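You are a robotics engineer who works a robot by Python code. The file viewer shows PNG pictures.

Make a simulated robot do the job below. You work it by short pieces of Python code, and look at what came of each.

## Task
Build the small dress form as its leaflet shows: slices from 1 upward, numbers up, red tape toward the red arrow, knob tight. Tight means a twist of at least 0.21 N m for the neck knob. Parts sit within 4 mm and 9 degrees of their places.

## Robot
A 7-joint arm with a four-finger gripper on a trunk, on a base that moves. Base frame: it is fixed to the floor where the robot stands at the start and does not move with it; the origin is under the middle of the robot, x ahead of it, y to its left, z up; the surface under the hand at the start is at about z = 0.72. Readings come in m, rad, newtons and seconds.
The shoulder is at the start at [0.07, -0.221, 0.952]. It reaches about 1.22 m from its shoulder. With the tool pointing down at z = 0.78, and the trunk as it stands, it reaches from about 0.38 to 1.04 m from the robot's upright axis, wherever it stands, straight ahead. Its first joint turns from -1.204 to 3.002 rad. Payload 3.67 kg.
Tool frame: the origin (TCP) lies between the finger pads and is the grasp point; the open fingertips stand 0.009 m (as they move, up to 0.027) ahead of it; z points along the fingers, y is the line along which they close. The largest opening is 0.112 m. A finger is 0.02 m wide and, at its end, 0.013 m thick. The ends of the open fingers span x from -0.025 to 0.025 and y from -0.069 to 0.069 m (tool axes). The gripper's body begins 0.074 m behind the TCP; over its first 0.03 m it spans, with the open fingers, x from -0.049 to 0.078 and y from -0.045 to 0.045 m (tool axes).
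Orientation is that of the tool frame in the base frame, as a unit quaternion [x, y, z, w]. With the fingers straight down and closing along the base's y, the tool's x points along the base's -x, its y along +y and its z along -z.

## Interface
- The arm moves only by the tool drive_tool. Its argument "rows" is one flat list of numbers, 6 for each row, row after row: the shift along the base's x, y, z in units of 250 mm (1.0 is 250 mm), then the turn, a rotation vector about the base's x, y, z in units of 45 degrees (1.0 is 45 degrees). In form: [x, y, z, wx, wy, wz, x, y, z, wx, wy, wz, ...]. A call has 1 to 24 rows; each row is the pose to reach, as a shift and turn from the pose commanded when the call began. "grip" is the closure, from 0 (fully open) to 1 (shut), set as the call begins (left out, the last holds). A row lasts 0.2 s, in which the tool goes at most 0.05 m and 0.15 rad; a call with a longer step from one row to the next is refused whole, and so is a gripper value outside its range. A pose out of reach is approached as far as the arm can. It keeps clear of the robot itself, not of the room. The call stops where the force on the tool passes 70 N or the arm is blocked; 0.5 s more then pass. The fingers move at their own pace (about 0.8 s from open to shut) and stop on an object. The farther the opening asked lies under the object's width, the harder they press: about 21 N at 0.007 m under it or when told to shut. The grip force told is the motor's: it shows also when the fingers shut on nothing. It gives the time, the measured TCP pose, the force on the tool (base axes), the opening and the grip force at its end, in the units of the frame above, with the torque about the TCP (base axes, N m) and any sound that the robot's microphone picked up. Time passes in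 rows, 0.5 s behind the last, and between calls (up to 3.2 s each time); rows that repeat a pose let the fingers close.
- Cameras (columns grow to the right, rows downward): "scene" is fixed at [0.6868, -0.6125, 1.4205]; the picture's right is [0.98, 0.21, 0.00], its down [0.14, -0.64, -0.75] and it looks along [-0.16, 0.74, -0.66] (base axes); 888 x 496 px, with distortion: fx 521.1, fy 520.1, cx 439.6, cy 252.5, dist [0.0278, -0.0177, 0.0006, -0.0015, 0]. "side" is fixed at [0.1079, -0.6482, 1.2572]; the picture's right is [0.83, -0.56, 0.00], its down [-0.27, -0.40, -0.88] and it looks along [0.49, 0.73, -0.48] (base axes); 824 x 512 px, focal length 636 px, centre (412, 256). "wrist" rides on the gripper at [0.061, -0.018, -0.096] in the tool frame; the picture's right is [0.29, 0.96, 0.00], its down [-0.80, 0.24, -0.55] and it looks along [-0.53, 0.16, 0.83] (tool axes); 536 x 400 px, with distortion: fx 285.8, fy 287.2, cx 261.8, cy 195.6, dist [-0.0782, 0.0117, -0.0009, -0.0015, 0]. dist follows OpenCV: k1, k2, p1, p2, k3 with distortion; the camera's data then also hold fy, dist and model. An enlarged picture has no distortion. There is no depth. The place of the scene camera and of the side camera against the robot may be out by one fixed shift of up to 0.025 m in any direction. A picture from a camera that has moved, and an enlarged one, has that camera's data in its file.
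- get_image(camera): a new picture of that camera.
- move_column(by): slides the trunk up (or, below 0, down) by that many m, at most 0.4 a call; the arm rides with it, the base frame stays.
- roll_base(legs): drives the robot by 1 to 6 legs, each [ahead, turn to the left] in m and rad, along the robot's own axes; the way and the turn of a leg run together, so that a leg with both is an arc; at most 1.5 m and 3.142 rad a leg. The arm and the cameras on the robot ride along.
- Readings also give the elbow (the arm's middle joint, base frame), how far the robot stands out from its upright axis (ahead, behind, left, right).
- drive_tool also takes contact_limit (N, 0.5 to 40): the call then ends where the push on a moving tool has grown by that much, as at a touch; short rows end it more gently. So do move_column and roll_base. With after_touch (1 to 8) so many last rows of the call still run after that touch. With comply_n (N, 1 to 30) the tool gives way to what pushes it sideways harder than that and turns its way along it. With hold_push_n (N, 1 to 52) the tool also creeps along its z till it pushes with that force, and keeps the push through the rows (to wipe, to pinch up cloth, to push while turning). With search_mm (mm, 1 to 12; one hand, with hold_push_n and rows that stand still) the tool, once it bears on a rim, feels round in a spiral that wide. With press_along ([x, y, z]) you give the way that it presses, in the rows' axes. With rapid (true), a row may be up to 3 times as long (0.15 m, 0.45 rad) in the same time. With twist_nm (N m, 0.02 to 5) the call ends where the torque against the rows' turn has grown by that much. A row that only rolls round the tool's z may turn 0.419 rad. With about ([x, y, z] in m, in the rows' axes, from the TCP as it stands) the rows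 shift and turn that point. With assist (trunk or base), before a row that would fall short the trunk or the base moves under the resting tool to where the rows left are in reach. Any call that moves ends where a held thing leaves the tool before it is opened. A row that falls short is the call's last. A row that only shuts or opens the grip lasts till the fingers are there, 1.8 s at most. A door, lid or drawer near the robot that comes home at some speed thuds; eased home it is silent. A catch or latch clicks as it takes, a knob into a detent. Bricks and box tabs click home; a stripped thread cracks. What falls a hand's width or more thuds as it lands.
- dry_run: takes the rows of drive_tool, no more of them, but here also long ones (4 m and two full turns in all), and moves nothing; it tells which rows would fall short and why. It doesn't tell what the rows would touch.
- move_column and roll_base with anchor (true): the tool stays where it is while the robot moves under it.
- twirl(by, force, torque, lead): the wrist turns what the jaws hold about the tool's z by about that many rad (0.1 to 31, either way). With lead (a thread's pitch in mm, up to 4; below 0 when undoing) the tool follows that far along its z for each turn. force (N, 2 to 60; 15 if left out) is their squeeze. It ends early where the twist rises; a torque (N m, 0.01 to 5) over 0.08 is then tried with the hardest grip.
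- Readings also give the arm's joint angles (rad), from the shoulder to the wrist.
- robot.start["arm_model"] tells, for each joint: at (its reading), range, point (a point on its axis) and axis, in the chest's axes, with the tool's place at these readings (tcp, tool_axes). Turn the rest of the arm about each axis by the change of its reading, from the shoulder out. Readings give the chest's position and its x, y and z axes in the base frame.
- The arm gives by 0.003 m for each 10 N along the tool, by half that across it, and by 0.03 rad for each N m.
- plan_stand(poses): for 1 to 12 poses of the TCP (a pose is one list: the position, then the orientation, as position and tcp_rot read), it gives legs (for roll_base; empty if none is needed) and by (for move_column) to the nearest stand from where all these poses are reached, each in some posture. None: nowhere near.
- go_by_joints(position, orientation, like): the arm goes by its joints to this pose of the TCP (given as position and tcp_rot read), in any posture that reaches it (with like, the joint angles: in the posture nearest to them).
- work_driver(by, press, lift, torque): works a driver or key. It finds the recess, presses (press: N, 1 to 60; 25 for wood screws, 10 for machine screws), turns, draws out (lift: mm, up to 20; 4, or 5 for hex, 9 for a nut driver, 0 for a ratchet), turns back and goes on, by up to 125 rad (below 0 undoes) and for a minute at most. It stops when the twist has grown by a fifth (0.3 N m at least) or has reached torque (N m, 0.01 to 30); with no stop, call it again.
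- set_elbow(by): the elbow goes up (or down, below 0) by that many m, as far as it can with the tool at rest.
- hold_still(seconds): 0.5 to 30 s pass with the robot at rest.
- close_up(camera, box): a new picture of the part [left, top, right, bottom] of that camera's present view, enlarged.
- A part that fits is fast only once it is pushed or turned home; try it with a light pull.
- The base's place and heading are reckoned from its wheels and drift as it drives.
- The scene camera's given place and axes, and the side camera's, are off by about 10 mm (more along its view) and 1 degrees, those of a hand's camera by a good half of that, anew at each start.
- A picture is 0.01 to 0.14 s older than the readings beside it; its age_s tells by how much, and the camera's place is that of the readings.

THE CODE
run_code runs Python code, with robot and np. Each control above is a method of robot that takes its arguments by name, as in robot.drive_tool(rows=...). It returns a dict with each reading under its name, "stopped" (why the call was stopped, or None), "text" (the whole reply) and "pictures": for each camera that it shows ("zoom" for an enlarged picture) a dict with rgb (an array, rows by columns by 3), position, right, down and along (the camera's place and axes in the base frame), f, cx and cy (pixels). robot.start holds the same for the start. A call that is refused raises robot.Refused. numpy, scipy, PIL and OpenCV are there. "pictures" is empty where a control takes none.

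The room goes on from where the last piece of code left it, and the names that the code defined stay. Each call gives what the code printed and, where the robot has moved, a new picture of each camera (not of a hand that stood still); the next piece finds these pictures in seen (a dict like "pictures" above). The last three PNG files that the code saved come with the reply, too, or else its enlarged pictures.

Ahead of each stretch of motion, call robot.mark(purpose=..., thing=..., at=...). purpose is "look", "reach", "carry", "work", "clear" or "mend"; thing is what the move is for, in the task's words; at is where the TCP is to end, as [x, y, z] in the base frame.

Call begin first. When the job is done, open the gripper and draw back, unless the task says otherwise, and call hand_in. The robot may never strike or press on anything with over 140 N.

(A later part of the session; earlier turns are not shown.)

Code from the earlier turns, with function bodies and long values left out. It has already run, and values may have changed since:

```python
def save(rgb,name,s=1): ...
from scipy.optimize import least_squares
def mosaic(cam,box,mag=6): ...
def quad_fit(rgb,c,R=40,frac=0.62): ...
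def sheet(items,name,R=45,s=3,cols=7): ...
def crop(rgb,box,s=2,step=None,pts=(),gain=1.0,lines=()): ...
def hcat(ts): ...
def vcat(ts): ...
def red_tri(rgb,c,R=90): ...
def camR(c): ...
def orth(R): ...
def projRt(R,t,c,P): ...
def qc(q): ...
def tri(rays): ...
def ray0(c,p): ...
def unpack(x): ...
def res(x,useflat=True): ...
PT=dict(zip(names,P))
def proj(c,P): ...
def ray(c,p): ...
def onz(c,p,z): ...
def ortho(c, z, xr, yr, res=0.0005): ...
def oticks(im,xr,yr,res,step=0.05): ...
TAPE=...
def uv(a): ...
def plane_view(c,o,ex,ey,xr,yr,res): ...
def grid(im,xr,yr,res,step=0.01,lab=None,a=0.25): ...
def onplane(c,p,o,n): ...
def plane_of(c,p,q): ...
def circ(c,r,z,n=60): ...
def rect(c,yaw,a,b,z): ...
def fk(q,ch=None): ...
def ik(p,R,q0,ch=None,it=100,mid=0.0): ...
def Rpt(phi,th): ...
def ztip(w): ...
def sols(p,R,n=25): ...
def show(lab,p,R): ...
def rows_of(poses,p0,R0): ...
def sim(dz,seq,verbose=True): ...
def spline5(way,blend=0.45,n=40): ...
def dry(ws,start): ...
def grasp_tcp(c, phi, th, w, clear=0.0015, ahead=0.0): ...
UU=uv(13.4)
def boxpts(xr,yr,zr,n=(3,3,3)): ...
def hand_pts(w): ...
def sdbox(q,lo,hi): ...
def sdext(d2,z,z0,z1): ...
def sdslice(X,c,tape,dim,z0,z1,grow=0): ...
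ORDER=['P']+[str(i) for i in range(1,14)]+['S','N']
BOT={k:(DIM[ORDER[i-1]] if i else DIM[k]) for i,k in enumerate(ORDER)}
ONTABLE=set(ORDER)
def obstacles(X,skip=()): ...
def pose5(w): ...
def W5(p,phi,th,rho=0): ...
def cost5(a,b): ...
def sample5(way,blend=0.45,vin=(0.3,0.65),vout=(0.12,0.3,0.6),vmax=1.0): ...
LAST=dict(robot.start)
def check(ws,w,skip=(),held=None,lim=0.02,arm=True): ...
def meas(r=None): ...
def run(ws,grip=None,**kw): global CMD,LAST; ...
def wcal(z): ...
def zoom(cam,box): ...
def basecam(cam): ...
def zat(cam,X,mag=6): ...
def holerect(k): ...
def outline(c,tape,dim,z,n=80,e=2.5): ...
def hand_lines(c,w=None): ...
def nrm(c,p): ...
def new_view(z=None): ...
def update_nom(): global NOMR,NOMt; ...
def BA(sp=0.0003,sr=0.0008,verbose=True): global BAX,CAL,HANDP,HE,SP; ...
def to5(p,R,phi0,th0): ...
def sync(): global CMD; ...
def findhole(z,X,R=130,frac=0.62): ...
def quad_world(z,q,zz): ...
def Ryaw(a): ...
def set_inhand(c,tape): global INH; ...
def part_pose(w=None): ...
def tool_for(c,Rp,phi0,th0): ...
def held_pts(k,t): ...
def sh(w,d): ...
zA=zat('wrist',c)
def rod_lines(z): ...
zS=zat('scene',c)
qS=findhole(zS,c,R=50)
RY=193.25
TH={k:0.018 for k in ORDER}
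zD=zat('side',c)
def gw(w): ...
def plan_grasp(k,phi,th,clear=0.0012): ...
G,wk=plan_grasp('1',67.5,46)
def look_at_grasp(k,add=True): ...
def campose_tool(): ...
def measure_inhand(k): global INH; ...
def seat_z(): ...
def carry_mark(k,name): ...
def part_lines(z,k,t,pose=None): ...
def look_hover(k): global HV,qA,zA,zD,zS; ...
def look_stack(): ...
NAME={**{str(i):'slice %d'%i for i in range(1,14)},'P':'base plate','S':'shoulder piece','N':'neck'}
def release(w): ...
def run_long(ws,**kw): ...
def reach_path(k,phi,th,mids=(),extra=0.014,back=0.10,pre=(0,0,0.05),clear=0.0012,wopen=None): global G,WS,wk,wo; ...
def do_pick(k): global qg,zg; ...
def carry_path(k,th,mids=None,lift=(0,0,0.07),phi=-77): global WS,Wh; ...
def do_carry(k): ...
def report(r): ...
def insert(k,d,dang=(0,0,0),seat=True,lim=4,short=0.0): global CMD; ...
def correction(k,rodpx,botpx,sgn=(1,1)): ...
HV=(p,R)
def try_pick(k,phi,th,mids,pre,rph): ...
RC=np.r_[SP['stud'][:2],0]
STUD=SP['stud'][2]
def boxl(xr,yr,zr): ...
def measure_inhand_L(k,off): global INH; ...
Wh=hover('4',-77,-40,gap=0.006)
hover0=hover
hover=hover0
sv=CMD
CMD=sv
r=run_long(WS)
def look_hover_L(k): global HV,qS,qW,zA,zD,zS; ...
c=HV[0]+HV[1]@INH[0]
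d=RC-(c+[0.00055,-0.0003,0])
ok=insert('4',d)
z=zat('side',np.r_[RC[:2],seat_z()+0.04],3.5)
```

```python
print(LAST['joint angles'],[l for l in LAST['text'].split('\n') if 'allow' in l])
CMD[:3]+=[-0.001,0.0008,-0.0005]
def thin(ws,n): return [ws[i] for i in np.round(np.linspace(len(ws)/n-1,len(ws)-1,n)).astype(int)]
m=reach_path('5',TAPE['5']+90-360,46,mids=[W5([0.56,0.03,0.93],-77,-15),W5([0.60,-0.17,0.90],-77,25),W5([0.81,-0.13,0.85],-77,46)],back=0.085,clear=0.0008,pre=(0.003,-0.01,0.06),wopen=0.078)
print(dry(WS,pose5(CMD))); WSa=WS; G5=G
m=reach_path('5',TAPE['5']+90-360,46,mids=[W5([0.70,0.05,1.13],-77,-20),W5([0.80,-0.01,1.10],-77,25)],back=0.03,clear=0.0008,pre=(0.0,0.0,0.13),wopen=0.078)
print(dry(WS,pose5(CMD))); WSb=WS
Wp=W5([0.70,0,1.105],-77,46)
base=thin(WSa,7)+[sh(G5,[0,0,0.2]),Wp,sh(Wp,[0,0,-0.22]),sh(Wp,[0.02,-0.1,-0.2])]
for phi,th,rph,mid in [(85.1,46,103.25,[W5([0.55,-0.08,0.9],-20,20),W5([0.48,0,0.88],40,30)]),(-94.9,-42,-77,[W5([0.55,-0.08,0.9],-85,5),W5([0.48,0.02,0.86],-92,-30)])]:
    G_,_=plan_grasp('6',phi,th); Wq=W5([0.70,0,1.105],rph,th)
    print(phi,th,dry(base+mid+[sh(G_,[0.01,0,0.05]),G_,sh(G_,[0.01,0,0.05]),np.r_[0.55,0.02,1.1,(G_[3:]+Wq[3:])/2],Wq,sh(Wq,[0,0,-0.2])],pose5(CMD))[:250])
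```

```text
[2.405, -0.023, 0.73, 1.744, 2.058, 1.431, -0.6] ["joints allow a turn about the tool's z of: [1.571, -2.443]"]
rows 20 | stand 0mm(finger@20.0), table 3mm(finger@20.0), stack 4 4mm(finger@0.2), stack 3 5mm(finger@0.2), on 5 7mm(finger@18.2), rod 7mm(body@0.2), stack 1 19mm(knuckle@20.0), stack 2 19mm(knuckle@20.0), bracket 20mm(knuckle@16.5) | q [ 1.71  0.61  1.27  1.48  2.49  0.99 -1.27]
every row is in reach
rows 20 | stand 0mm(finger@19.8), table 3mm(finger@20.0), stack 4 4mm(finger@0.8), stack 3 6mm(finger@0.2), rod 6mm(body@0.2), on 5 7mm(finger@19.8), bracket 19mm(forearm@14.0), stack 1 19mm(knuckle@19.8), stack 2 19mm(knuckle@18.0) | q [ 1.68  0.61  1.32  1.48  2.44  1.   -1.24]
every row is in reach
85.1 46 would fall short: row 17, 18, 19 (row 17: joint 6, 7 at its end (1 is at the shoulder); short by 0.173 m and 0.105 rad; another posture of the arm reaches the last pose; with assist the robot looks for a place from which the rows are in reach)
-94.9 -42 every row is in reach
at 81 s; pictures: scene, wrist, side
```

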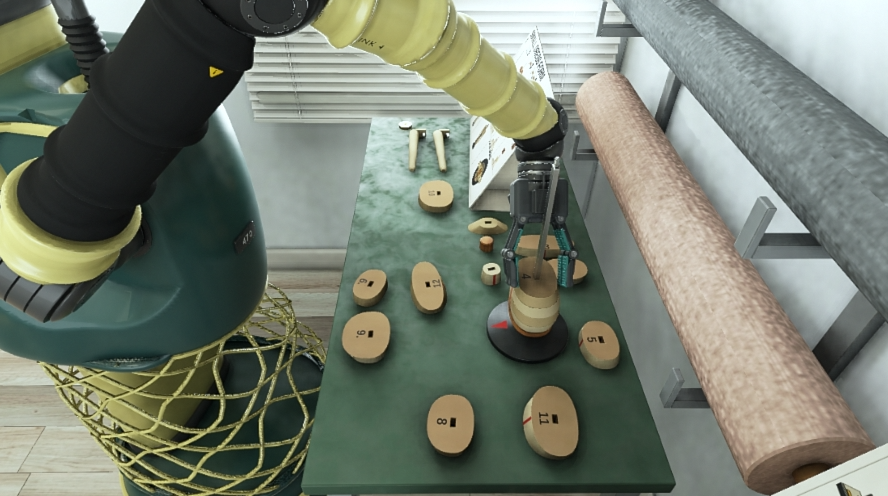

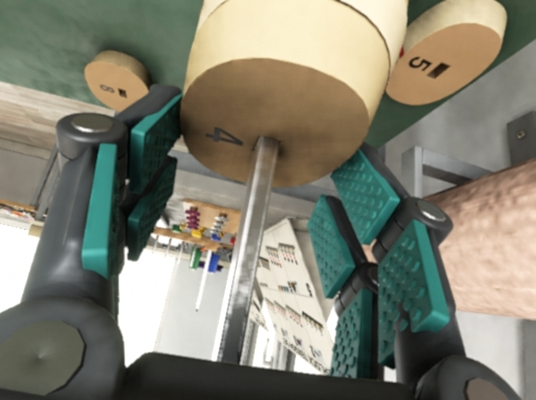

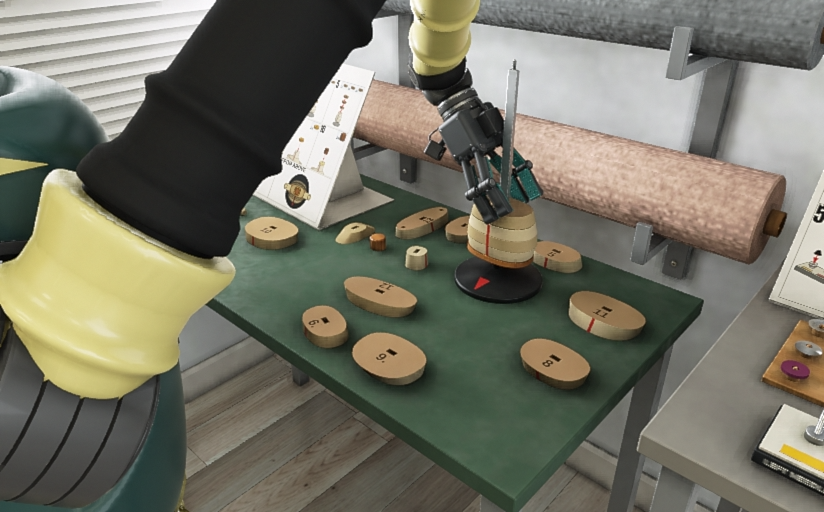

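```python
def reach_path(k,phi,th,mids=(),extra=0.014,back=0.10,pre=(0,0,0.05),clear=0.0012,wopen=None,shift=(0,0,0),up=0.03):
    global G,wk,wo,WS
    G,wk=plan_grasp(k,phi,th,clear); G=sh(G,shift); wo=wopen or max(wk+extra,LAST['width']+0.008)
    h=uv(CMD[3])*np.sign(round(CMD[4]))
    way=[CMD,sh(CMD,h*back+[0,0,up])]+list(mids)+[sh(G,pre),G]
    WS=sample5(way,blend=[(0.4,0.5)]+[0.5]*len(mids)+[(0.5,0.55)],vin=(0.3,0.7),vout=(0.1,0.3,0.65))
    return check(WS,wo,lim=0.025)
m=reach_path('5',TAPE['5']+90-360,46,mids=[W5([0.56,0.03,0.93],-77,-15),W5([0.60,-0.17,0.91],-77,25),W5([0.80,-0.13,0.87],-77,46)],back=0.085,clear=0.001,pre=(0.002,-0.005,0.075),wopen=0.0765,shift=UU*0.003)
assert m>0.0025
t=dry(WS,pose5(CMD)); print(t); assert 'every' in t
do_pick('5')
m=carry_path('5',46,mids=[W5([0.80,-0.035,1.125],-77,46)],lift=(0,0,0.1)); assert m>0.001
t=dry(WS,pose5(CMD)); print(t); assert 'every' in t
do_carry('5')
```

```text
rows 20 | table 3mm(finger@20.0), stack 4 3mm(finger@0.2), on 5 3mm(finger@18.2), stand 3mm(finger@20.0), stack 3 4mm(finger@0.2), rod 7mm(body@0.2), bracket 18mm(body@19.0), stack 1 22mm(knuckle@20.0), stack 2 22mm(finger@0.2) | q [ 1.71  0.6   1.28  1.47  2.48  0.99 -1.27]
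every row is in reach
t 81.8 stop None dpos [ 1.  -0.1  0.7] drot 0.1 F [-1.6, 0.3, 0.4] w 0.0763 gf 0.1 q [ 2.4 -0.   0.7  1.7  2.1  1.4 -0.6] ch 0.952
t 86.3 stop None dpos [-0.5 -1.2 -0.6] drot 0.3 F [0.6, -0.3, -0.5] w 0.0763 gf 0.0 q [ 1.7  0.6  1.2  1.5  2.5  1.  -1.3] ch 0.952
cam-cmd [ 0.9  1.1 -1. ]
hole-map mm [0.06 1.87 0.  ] yaw err -0.16 size 14.73 7.92
t 86.9 stop None dpos [-0.3 -1.6 -1.1] drot 0.2 F [-0.7, -0.6, 1.2] w 0.0632 gf 20.8 q [ 1.7  0.6  1.2  1.5  2.5  1.  -1.3] ch 0.952
width 0.0632 expected 0.0634
in hand [-0.0117  0.001   0.0131] tape 191.62 size 14.92 8.00
rows 13 | rod 3mm(held@13.0), table 3mm(held@0.2), stand 9mm(finger@0.2), bracket 18mm(body@0.2) | q [ 2.02  0.69  1.55  1.64  2.53  1.25 -0.86]
every row is in reach
t 89.8 stop None dpos [ 0.8  0.6 -1.6] drot 0.2 F [-0.9, 0.7, -0.4] w 0.0632 gf 20.4 q [ 2.1  0.7  1.5  1.6  2.6  1.2 -0.9] ch 0.953
cam-cmd [ 0.4 -0.1 -1.7]
at 90 s; pictures: scene, wrist, side, a.png
```

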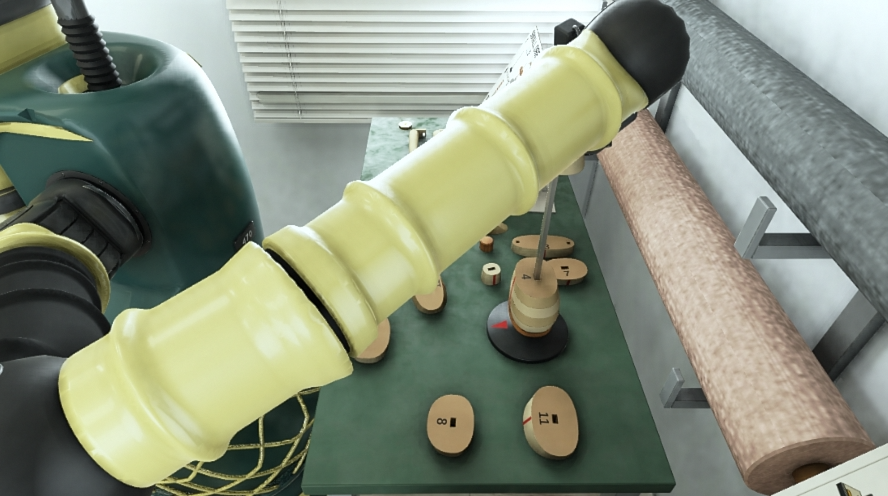

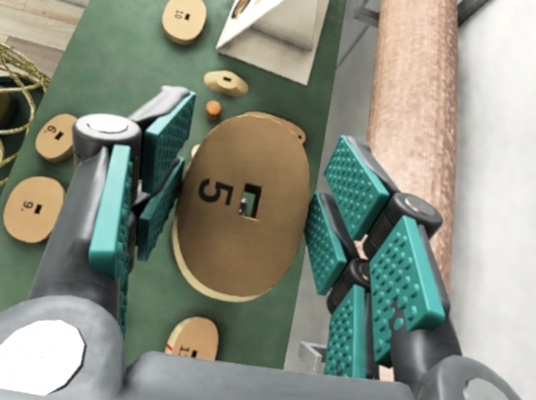

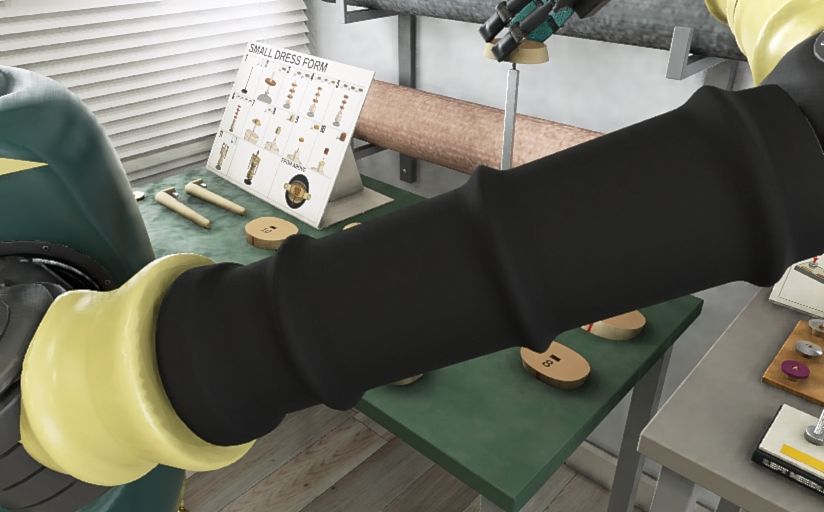

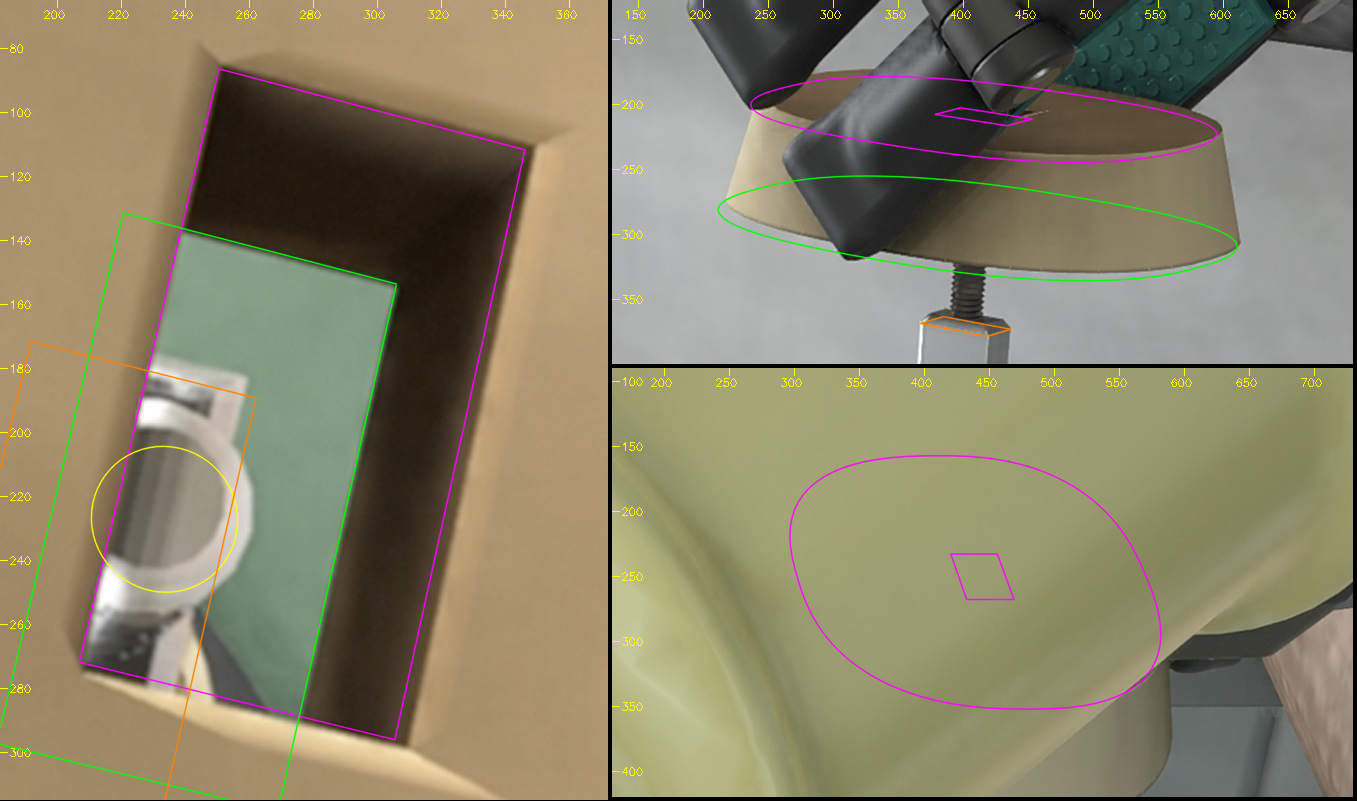

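```python
d=correction('5',(259.7,182.5),(305.5,154.5))
print(LAST['elbow'],fk(ik(*pose5(sh(CMD,[0,0,-0.22])),np.array(LAST['joint angles']),mid=0.02)[0])[2][3])
ok=insert('5',d); assert ok
print(LAST['elbow'])
for th in (-43,):
    m=reach_path('6',TAPE['6']+90-360,th,mids=[W5([0.57,-0.10,0.92],-85,10),W5([0.47,0.01,0.86],-92,-30)],pre=(0.003,0,0.055),clear=0.001,wopen=0.072)
    print(dry(WS,pose5(CMD)))
```

```text
rod-map [-0.39  0.75] bottom-model [ 0.06 -0.09] corr [-0.9   0.92  0.  ]
[0.4465, -0.5251, 1.1523] [ 0.4627 -0.5519  1.0439]
t 92.5 stop None dpos [-1.   0.2 -0.1] drot 0.3 F [0.5, -0.9, 0.3] w 0.0632 gf 20.6 q [ 2.   0.7  1.5  1.7  2.6  1.2 -0.9] ch 0.953
t 95.8 stop None dpos [0.6 0.3 0.6] drot 0.4 F [2.9, -0.2, -2.0] w 0.0632 gf 21.6 q [ 1.9  0.8  1.4  1.8  2.4  1.  -1. ] ch 0.954
[0.4605, -0.5525, 1.0603]
rows 17 | table 3mm(finger@17.0), stack 4 4mm(finger@0.2), stack 5 4mm(finger@0.2), on 6 7mm(finger@15.2), rod 18mm(camera@0.2), on 12 19mm(knuckle@17.0), stack 3 21mm(finger@0.2) | q [ 2.2  -0.05  1.03  2.17  2.19  1.51  0.29]
every row is in reach
at 96 s; pictures: scene, wrist, side
```

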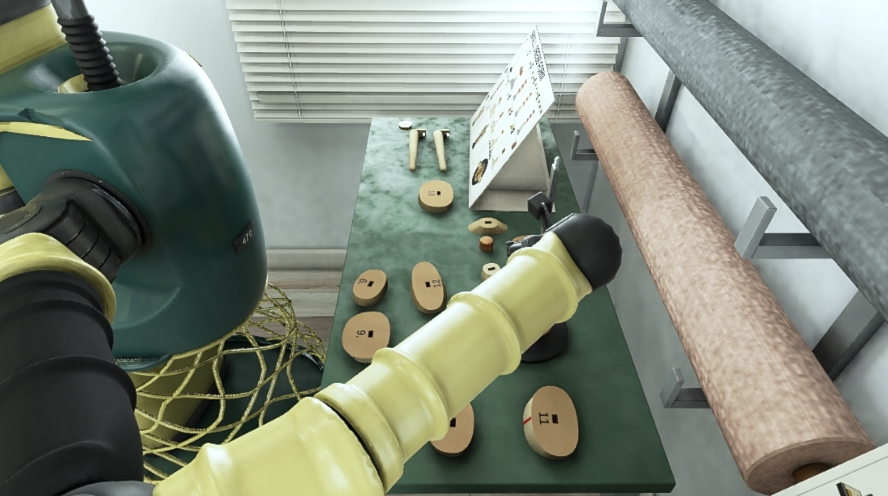

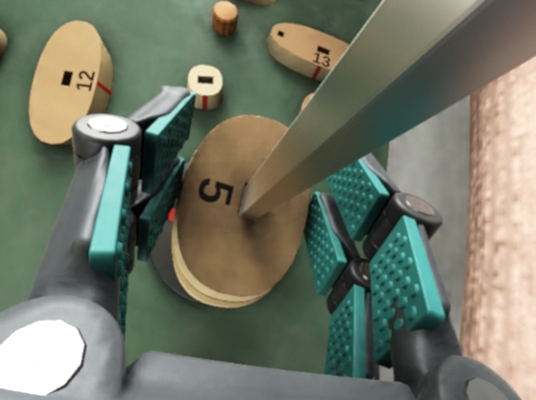

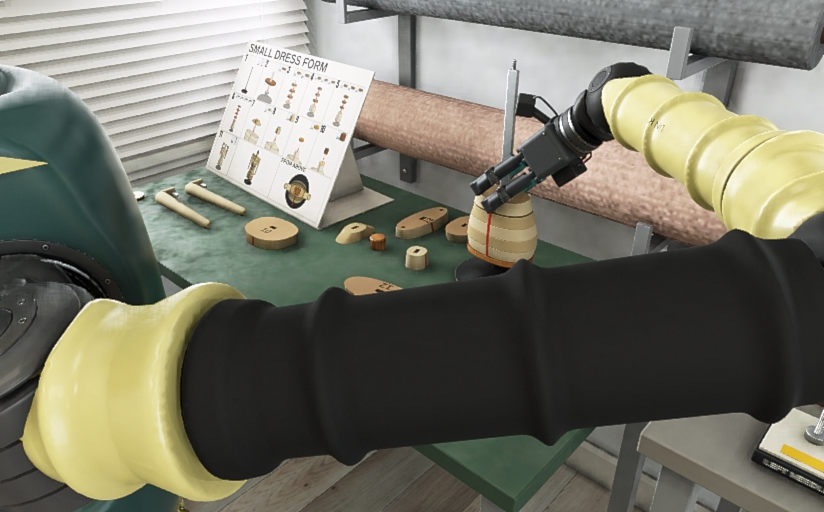

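```python
_obst=obstacles
def obstacles(X,skip=()):
    o=_obst(X,skip); o['post2']=sdext(np.hypot(X[:,0]-0.645,X[:,1]+0.505)-0.03,X[:,2],0.78,0.97); return o
def do_pick_L(k):
    release(wo)
    robot.mark(purpose='reach',thing=NAME[k],at=[float(x) for x in G[:3]])
    r=run_long(WS); assert np.linalg.norm(r['force'])<3
    p,R=campose_tool(); z=zat('wrist',PT[k]); q=findhole(z,PT[k],R=150); z['t']=z['t']+0.5*(CMD[:3]-p)
    e=onplane(z,qc(q),PT[k],uv(TAPE[k]+90))-PT[k]; print('hole-map',e*1000); assert np.linalg.norm(e)<0.0035
    r=run([CMD],grip=gw(wk-0.016)); print('width',r['width'],'expected',wk); assert abs(r['width']-wk)<0.004
    measure_inhand_L(k,np.zeros(3)); ONTABLE.discard(k)
do_pick_L('6')
Wh=hover('6',-77,-43)
m=carry_path('6',-43,mids=[W5([0.59,0.025,1.12],-82,-43)],lift=(0.01,0,0.07)); assert m>0.001
t=dry(WS,pose5(CMD)); print(t); assert 'every' in t
carry_mark('6','slice 6'); r=run_long(WS); look_hover_L('6')
check([sh(CMD,[0,0,-0.1]),sh(CMD,[0,0,-0.2])],wk,lim=0.05,skip=['stack '+k for k in ORDER]); print(LAST['elbow'])
```

```text
t 96.4 stop None dpos [-0.7  2.3 -0.1] drot 0.4 F [0.2, -0.1, 0.4] w 0.072 gf 0.1 q [ 1.9  0.7  1.4  1.8  2.4  1.  -1. ] ch 0.954
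t 100.7 stop None dpos [-0.3  0.5  1.3] drot 0.3 F [-0.5, -0.4, 0.3] w 0.072 gf 0.1 q [ 2.3 -0.1  1.   2.2  2.2  1.5  0.2] ch 0.952
hole-map [-0.1073  0.0092 -1.5866]
t 101.3 stop None dpos [-0.2  0.4  1.1] drot 0.1 F [0.3, 0.3, -0.4] w 0.0566 gf 21.0 q [ 2.3 -0.1  1.   2.2  2.2  1.5  0.2] ch 0.952
width 0.0566 expected 0.0566
hole moved [-18.1994   1.5602  -3.6299]
tape err -89.42616195718173 8.090719392915826 0.0004165197692579901
in hand [ 0.0148 -0.0166  0.0143]
rows 14 | table 1mm(held@0.2), rod 3mm(held@14.0) | q [ 2.52  0.06  0.92  1.5   2.05  1.82 -0.85]
every row is in reach
t 104.6 stop None dpos [ 0.2  0.  -0.1] drot 0.4 F [-0.7, 0.3, -0.5] w 0.0566 gf 20.3 q [ 2.5  0.   0.9  1.5  2.1  1.8 -0.9] ch 0.951
cam-cmd [-0.3 -1.7  0.2]
rows 2 | rod 4mm(finger@0.2) | q [ 2.38  0.    0.8   1.67  2.    1.58 -0.62]
[0.382, -0.218, 1.3675]
at 105 s; pictures: scene, wrist, side, a.png
```

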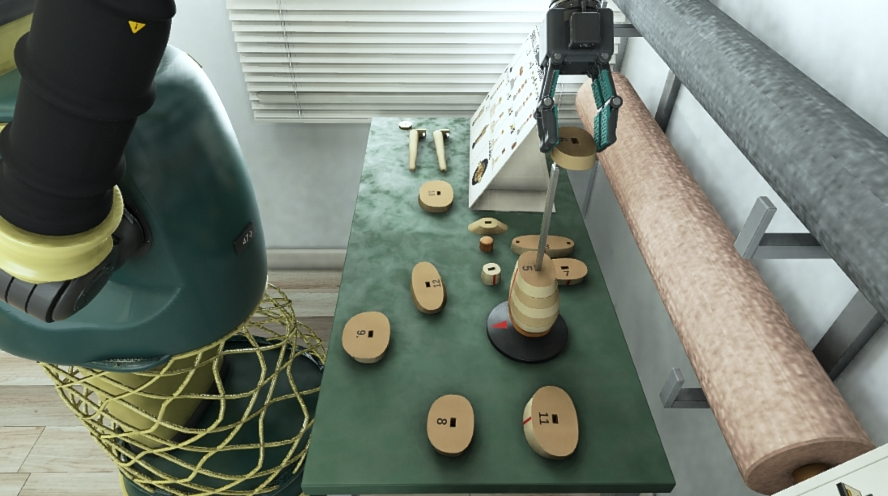

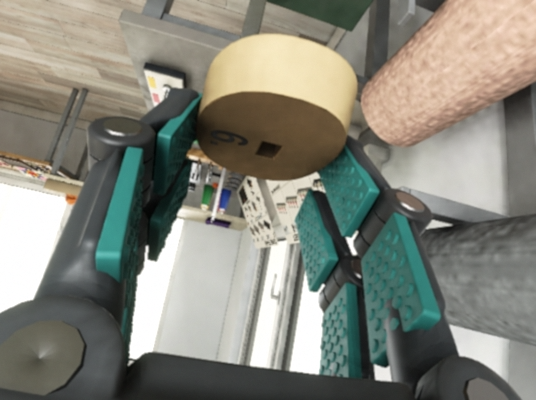

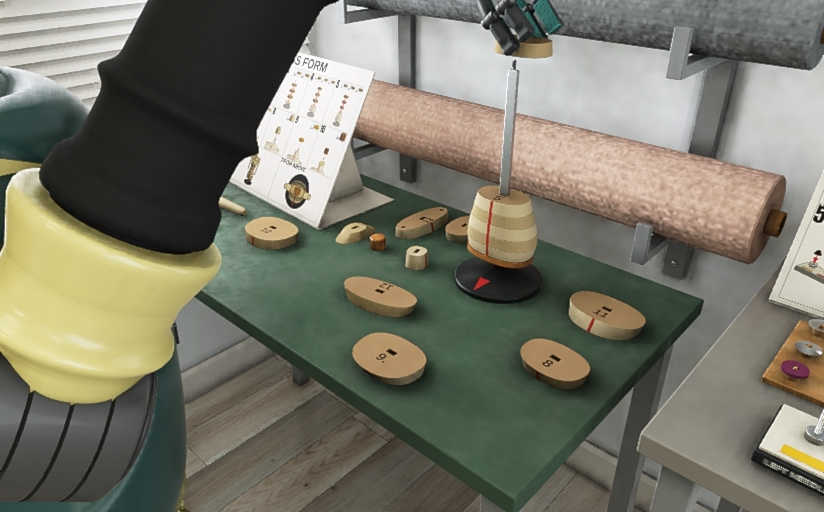

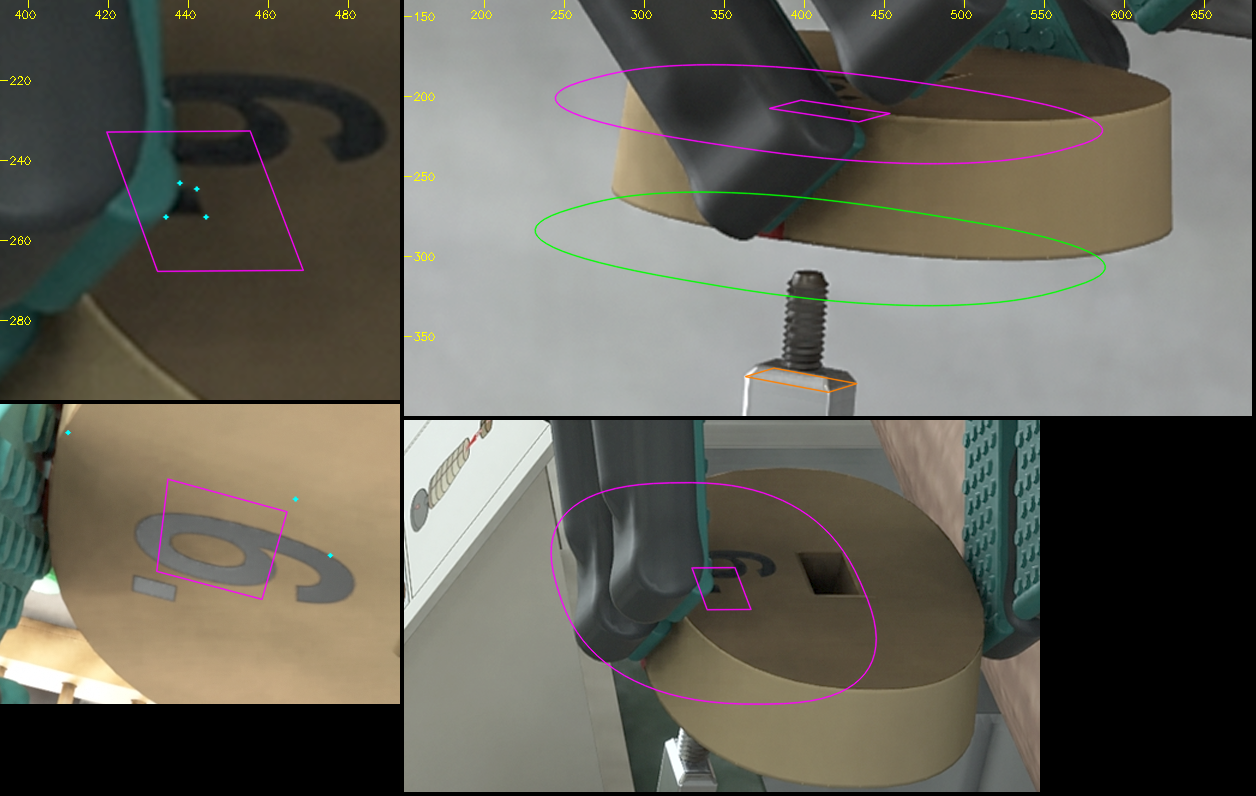

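```python
def solve_fixed(qS,tick,c0):
    def f(c):
        a=proj(zS,c)[0]-qc(qS)
        k=proj(zD,rect(c,RY,0.0073,0.0038,c[2])); k=k[k[:,0].argmax()]+[4.9,0]
        return np.r_[a,k-tick]
    s=least_squares(f,c0,x_scale=1e-3); print('fixed-cam hole',s.x,'res',np.round(s.fun,1)); return s.x
c0=onz(zS,(535,238),1.092); qS=findhole(zS,c0,R=45); print(qS,quad_world(zS,qS,1.092))
ct=solve_fixed(qS,(502.5,186.5),c0)
p,R=pose5(CMD); INH=(R.T@(ct-p),INH[1]); print(INH[0])
Wh=hover('6',-77,-43); print((Wh-CMD)[:3]*1000)
robot.mark(purpose='carry',thing='slice 6',at=[float(Wh[0]),float(Wh[1]),float(Wh[2]-(STUD+0.004-seat_z()))])
r=run(sample5([CMD,sh(Wh,[0,0,0.002]),Wh],vmax=0.3,vin=(0.6,),vout=(0.3,))); look_hover_L('6')
```

```text
[[505.7376 219.9525]
 [544.8706 221.9097]
 [556.917  254.8817]
 [521.6557 255.2659]] (array([ 0.7174, -0.0022,  1.092 ]), np.float64(-76.62411604187216), np.float64(14.175023438709664), np.float64(7.714830974233489))
fixed-cam hole [0.7179 0.0026 1.0894] res [-0.1 -0.8  0.4  0.7]
[0.0125 0.0013 0.0131]
[-17.6395  -3.2322  -2.4802]
t 105.4 stop None dpos [ 0.6 -0.8 -0.4] drot 0.4 F [-0.8, -0.4, -0.3] w 0.0566 gf 21.4 q [ 2.6  0.1  0.9  1.6  2.1  1.8 -0.8] ch 0.951
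cam-cmd [ 1.4 -2.2 -0.5]
at 105 s; pictures: scene, wrist, side, a.png
```

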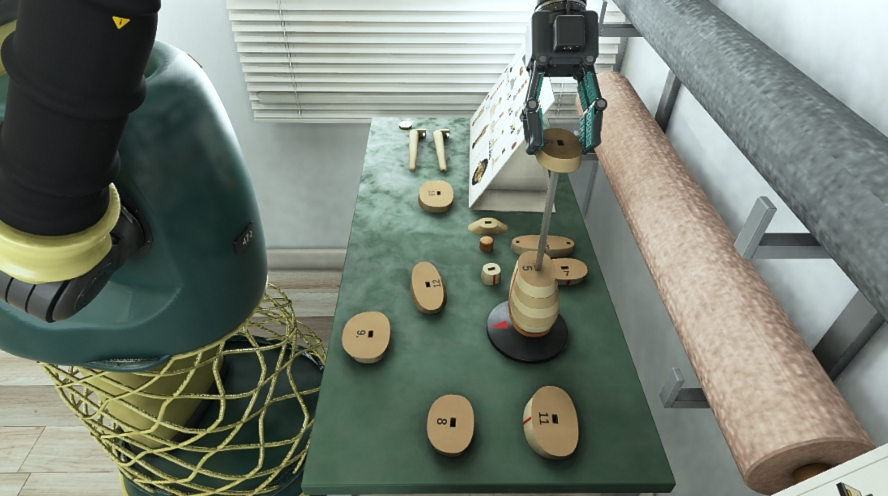

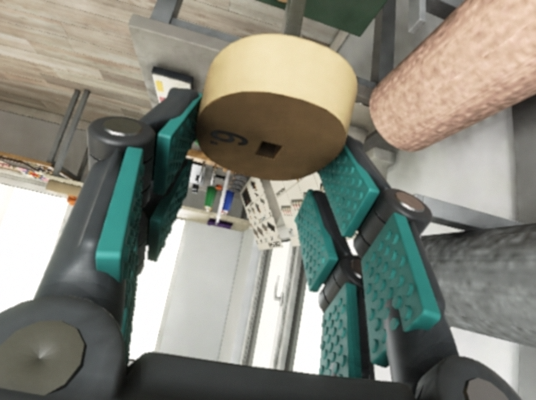

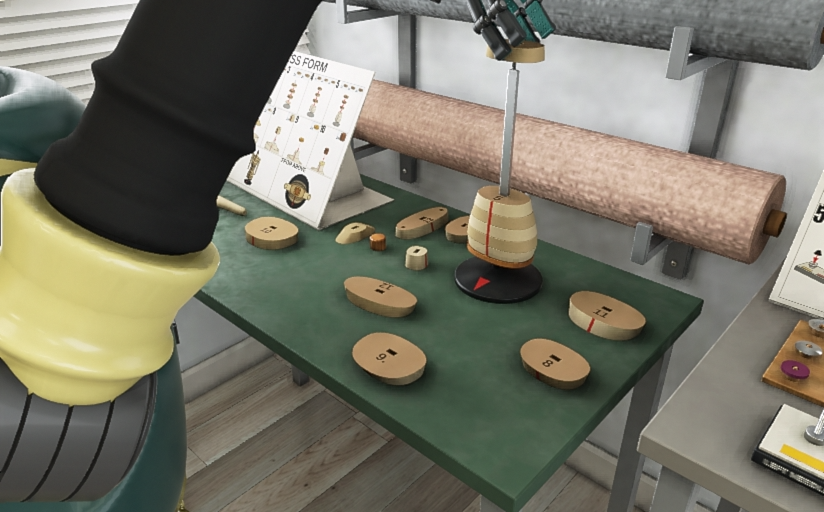

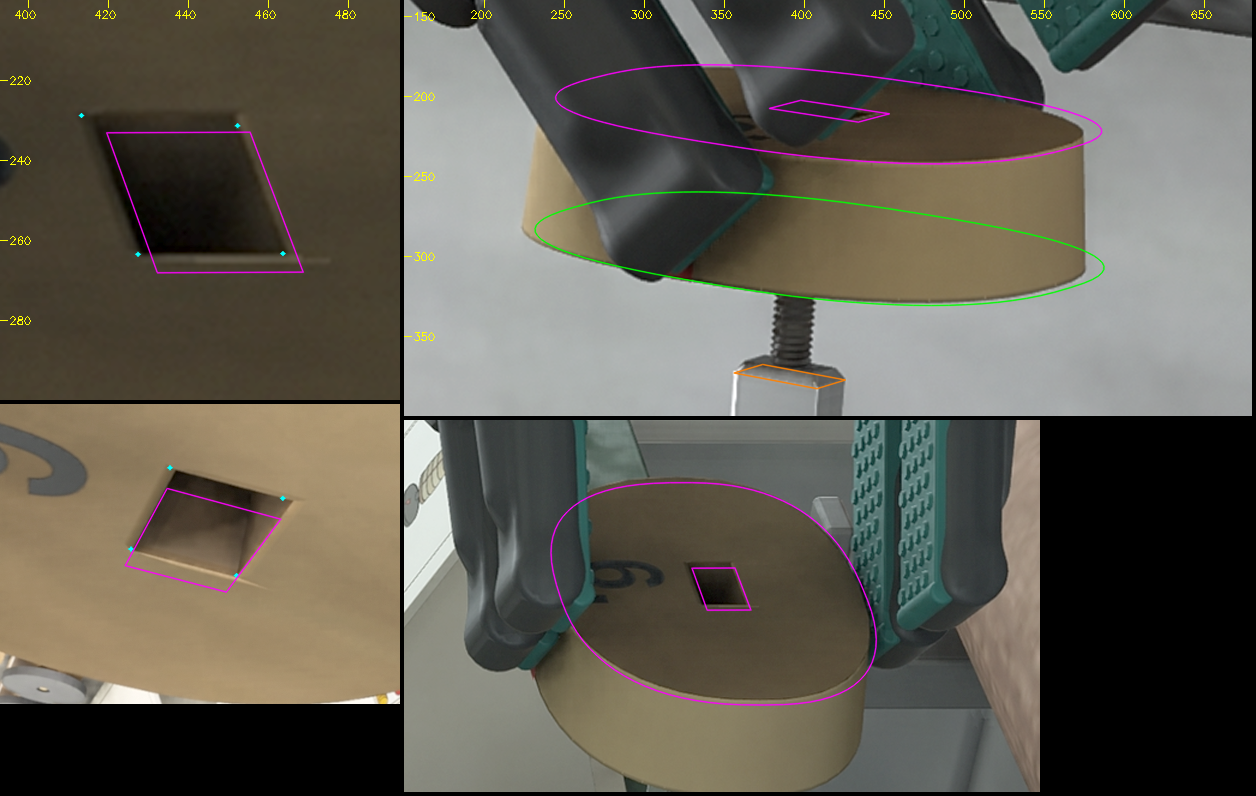

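```python
ct=solve_fixed(np.array([(414.5,228.7),(452.5,229),(464.5,263.5),(427.5,263.5)]),(447.5,210.5),part_pose()[0])
d=RC-ct; d[2]=0; print(d*1000); assert np.linalg.norm(d)<0.0015
p,R=pose5(CMD); INH=(R.T@(ct-p),INH[1]); HV=(p,R)
ok=insert('6',d); assert ok
m=reach_path('7',TAPE['7']+90-360,-43,mids=[W5([0.69,0.14,0.90],-35,-30),W5([0.745,0.155,0.86],10,-40)],pre=(0,0,0.06),clear=0.001,wopen=0.067,back=0.075)
print(wk,dry(WS,pose5(CMD)))
```

```text
fixed-cam hole [ 0.7008 -0.0007  1.0862] res [-0.1 -0.6  0.3  0.6]
[-0.602   0.0215  0.    ]
t 108.0 stop None dpos [-0.5 -0.5  0.1] drot 0.4 F [-0.7, 0.5, 0.0] w 0.0566 gf 20.8 q [ 2.5  0.1  0.9  1.6  2.1  1.8 -0.8] ch 0.951
t 110.4 stop None dpos [-0.2 -0.2  0.4] drot 0.3 F [0.8, -0.7, -0.2] w 0.0566 gf 21.3 q [ 2.4  0.   0.8  1.7  2.   1.6 -0.6] ch 0.951
rows 18 | table 2mm(finger@18.0), stack 5 4mm(finger@0.2), on 7 4mm(finger@17.5), stack 6 5mm(finger@0.5), on 13 7mm(finger@17.2), rod 18mm(body@0.2), stack 4 22mm(finger@0.2) | q [ 2.07  0.18  0.95  1.91  0.99  0.87 -1.38]
0.0586 every row is in reach
at 110 s; pictures: scene, wrist, side
```

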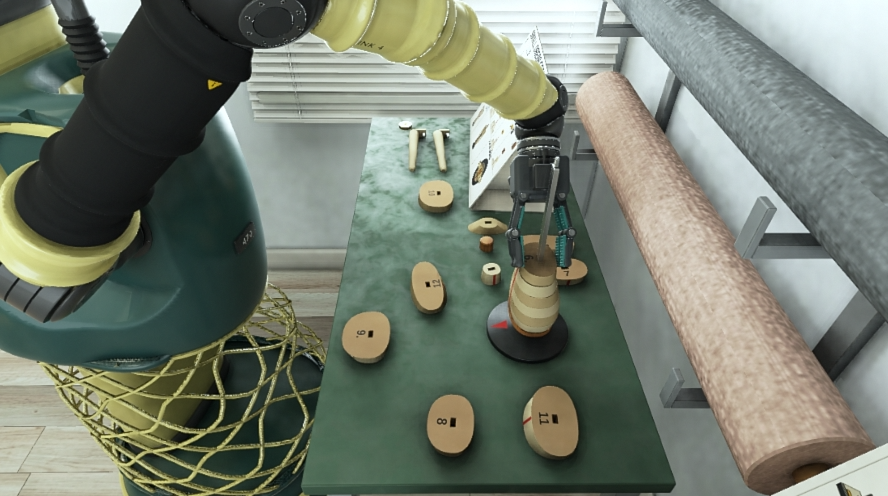

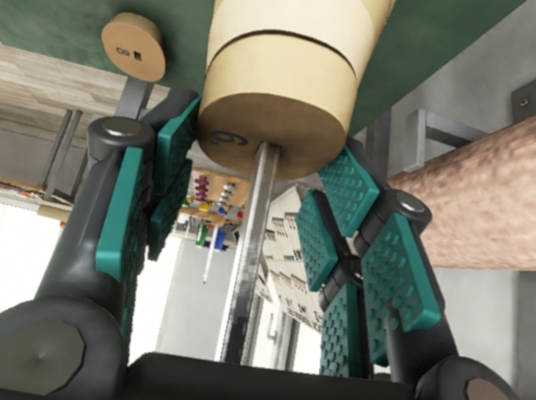

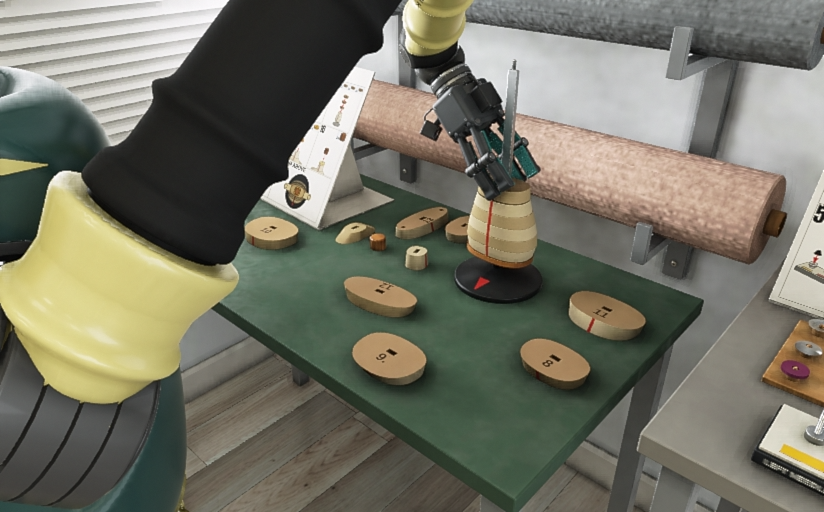

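```python
def try_hole(z,X,zz,tol=1.2):
    for fr in (0.62,0.7,0.55,0.78,0.48):
        for R_ in (150,110):
            try:
                q=findhole(z,X,R=R_,frac=fr); c,a,l1,l2=quad_world(z,q,zz)
                if abs(l1-14.7)<tol and abs(l2-7.8)<tol*0.7: return q
            except Exception: pass
    return None
def measure_inhand_L(k,off):
    global INH
    p,R=campose_tool(); pt=CMD[:3]+off
    z=zat('wrist',PT[k]); z['t']=z['t']+pt-p; q=try_hole(z,PT[k],PT[k][2],tol=1.6)
    if q is None: c=PT[k].copy(); print('hole not found, using map')
    else: c=onplane(z,qc(q),PT[k],uv(TAPE[k]+90)); print('hole moved',(c-PT[k])*1000)
    assert np.linalg.norm(c-PT[k])<0.005
    R=pose5(CMD)[1]; INH=(R.T@(c-pt),R.T@Ryaw(TAPE[k])); print('in hand',INH[0])
def do_pick_L(k):
    release(wo)
    robot.mark(purpose='reach',thing=NAME[k],at=[float(x) for x in G[:3]])
    r=run_long(WS); assert np.linalg.norm(r['force'])<3
    measure_inhand_L(k,np.zeros(3))
    r=run([CMD],grip=gw(wk-0.016)); print('width',r['width'],'expected',wk); assert abs(r['width']-wk)<0.004
    measure_inhand_L(k,np.zeros(3)); ONTABLE.discard(k)
do_pick_L('7')
Wh=hover('7',-77,-43)
m=carry_path('7',-43,mids=[W5([0.725,0.11,1.125],-50,-43)],lift=(0,0,0.08)); assert m>0.001
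t=dry(WS,pose5(CMD)); print(t); assert 'every' in t
carry_mark('7','slice 7'); r=run_long(WS); look_hover_L('7')
check([sh(CMD,[0,0,-0.1]),sh(CMD,[0,0,-0.18])],wk,lim=0.05,skip=['stack '+k for k in ORDER])
```

```text
t 111.0 stop None dpos [-0.2 -0.4  0.4] drot 0.3 F [0.1, -0.2, -0.1] w 0.0666 gf 0.0 q [ 2.4  0.   0.8  1.7  2.   1.6 -0.6] ch 0.951
t 114.9 stop None dpos [0.  1.8 1. ] drot 0.3 F [0.5, 0.0, -0.4] w 0.0666 gf 0.1 q [ 2.1  0.1  0.9  1.9  1.   0.8 -1.3] ch 0.952
hole moved [ 0.3325 -1.0675 -0.7145]
in hand [0.0141 0.0016 0.0133]
t 115.5 stop None dpos [ 0.8  0.8 -0.4] drot 0.4 F [-0.4, -0.2, -0.5] w 0.0578 gf 20.8 q [ 2.1  0.2  0.9  1.9  1.   0.8 -1.3] ch 0.952
width 0.0578 expected 0.0586
hole moved [ 0.0539 -0.1732 -0.5023]
in hand [0.0139 0.0025 0.0131]
rows 16 | table 3mm(held@0.2), rod 3mm(held@16.0), on 13 11mm(finger@0.2) | q [ 2.56  0.06  0.89  1.55  2.08  1.79 -0.84]
every row is in reach
t 119.1 stop None dpos [ 0.2 -0.3  1.2] drot 0.4 F [-0.7, -0.3, 0.4] w 0.0578 gf 21.0 q [ 2.6  0.1  0.9  1.6  2.1  1.8 -0.8] ch 0.952
cam-cmd [ 1.3 -1.1 -0.7]
rows 2 | rod 14mm(body@1.5) | q [ 2.41  0.03  0.82  1.71  2.01  1.6  -0.61]
at 119 s; pictures: scene, wrist, side, a.png
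```

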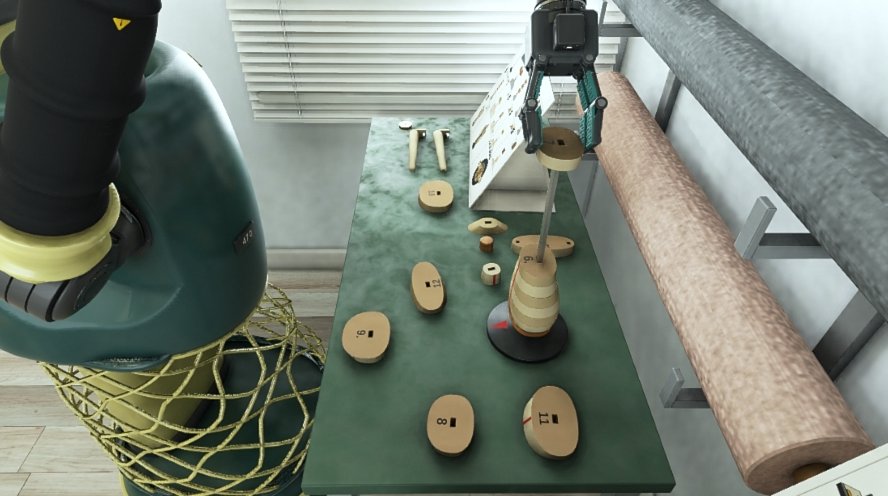

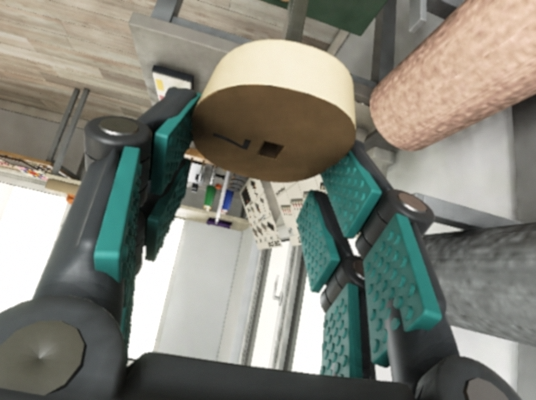

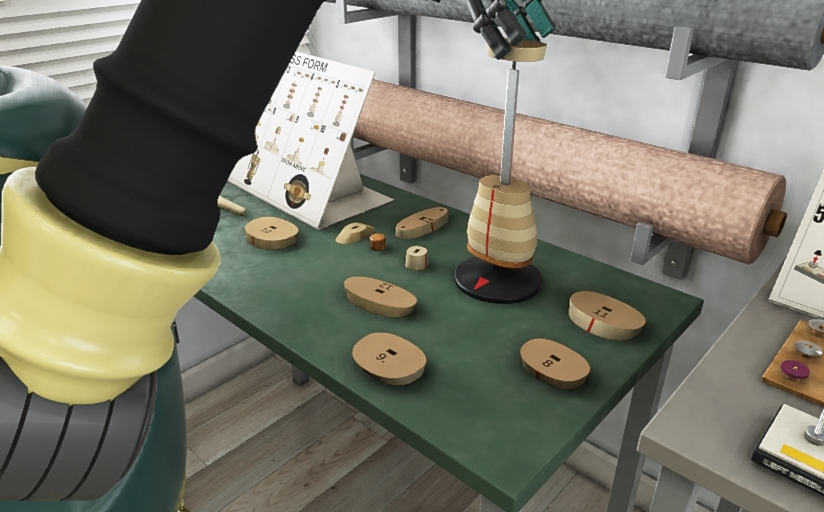

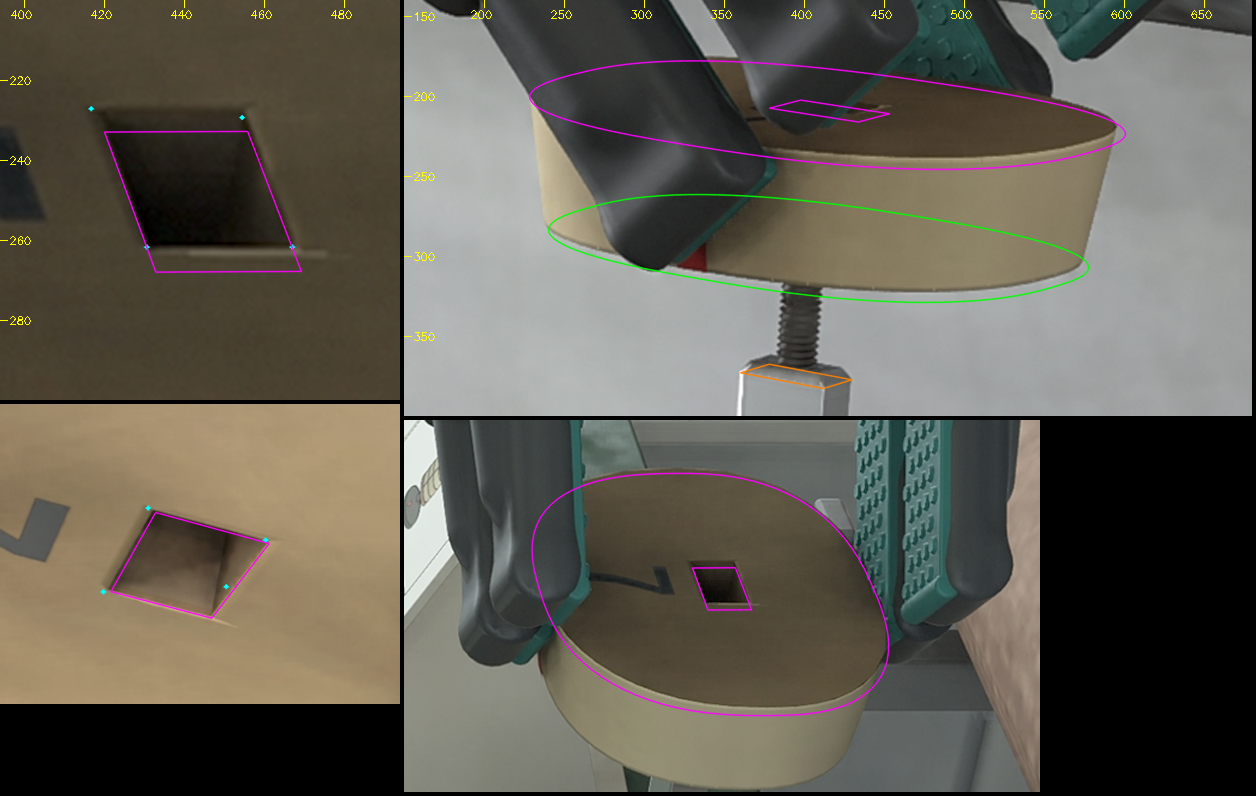

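```python
def insert_L(k,quad,tick,**kw):
    global INH,HV
    ct=solve_fixed(np.array(quad),tick,part_pose()[0])
    d=RC-ct; d[2]=0; print('corr',d*1000); assert np.linalg.norm(d)<0.003
    p,R=pose5(CMD); INH=(R.T@(ct-p),INH[1]); HV=(p,R)
    return insert(k,d,**kw)
ok=insert_L('7',[(418,227),(455.5,227.5),(467.5,261.5),(430.5,261.5)],(453.5,205.7),short=-0.0005); assert ok
m=reach_path('8',TAPE['8']+90-360,-43,mids=[W5([0.55,0.06,0.95],-78,-43),W5([0.56,-0.17,0.90],-82,-43)],pre=(-0.004,-0.002,0.06),clear=0.0012,back=0.075,up=0.02)
print(wk,wo,dry(WS,pose5(CMD)))
```

```text
fixed-cam hole [ 0.7011 -0.0008  1.0871] res [-0.1 -0.6  0.3  0.5]
corr [-0.8682  0.1896  0.    ]
t 121.9 stop stopped in row 11: the force on the tool changed by as much as was asked; the commanded pose now lies on the row's line, as far along as the tool got dpos [0.6 0.1 7.5] drot 0.2 F [0.1, 0.8, 0.0] w 0.0578 gf 21.1 q [ 2.5  0.1  0.9  1.6  2.1  1.8 -0.8] ch 0.952
time_s: 121.9
position: [0.6978, -0.0022, 1.0793]
tcp_rot: [0.577, 0.73, -0.226, 0.288]
force: [0.1, 0.8, 0.0]
torque: [0.02, 0.03, 0.0]
width: 0.0578
gripper_force: 21.1
joint angles: [2.545, 0.063, 0.888, 1.588, 2.075, 1.758, -0.799]
elbow: [0.3796, -0.2249, 1.3693]
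joints allow a turn about the tool's z of: [2.618, -2.269]
trunk travel left (down, up): [-0.4, 0.44]
robot x, y, heading: [-0.0027, -0.0005, 0.001]
stands out: [0.746, 0.28, 0.3, 0.309]
chest position: [0.0007, -0.0008, 0.9521]
chest axes: [[1.0, 0.0, -0.0003], [0.0, 1.0, 0.0001], [0.0003, -0.0001, 1.0]]
stopped in row 11: the force on the tool changed by as much as was asked; the commanded pose now lies on the row's line, as far along as the tool got
sync v29 [  0.6976  -0.0024   1.079  -76.4996 -43.0267   0.1488] d [ 0.41 -0.18  7.2   0.25 -0.03  0.15]
Traceback (most recent call last):
  File "code58", line 8, in <module>
    ok=insert_L('7',[(418,227),(455.5,227.5),(467.5,261.5),(430.5,261.5)],(453.5,205.7),short=-0.0005); assert ok
                                                                                                               ^^
AssertionError
at 122 s; pictures: scene, wrist, side
```

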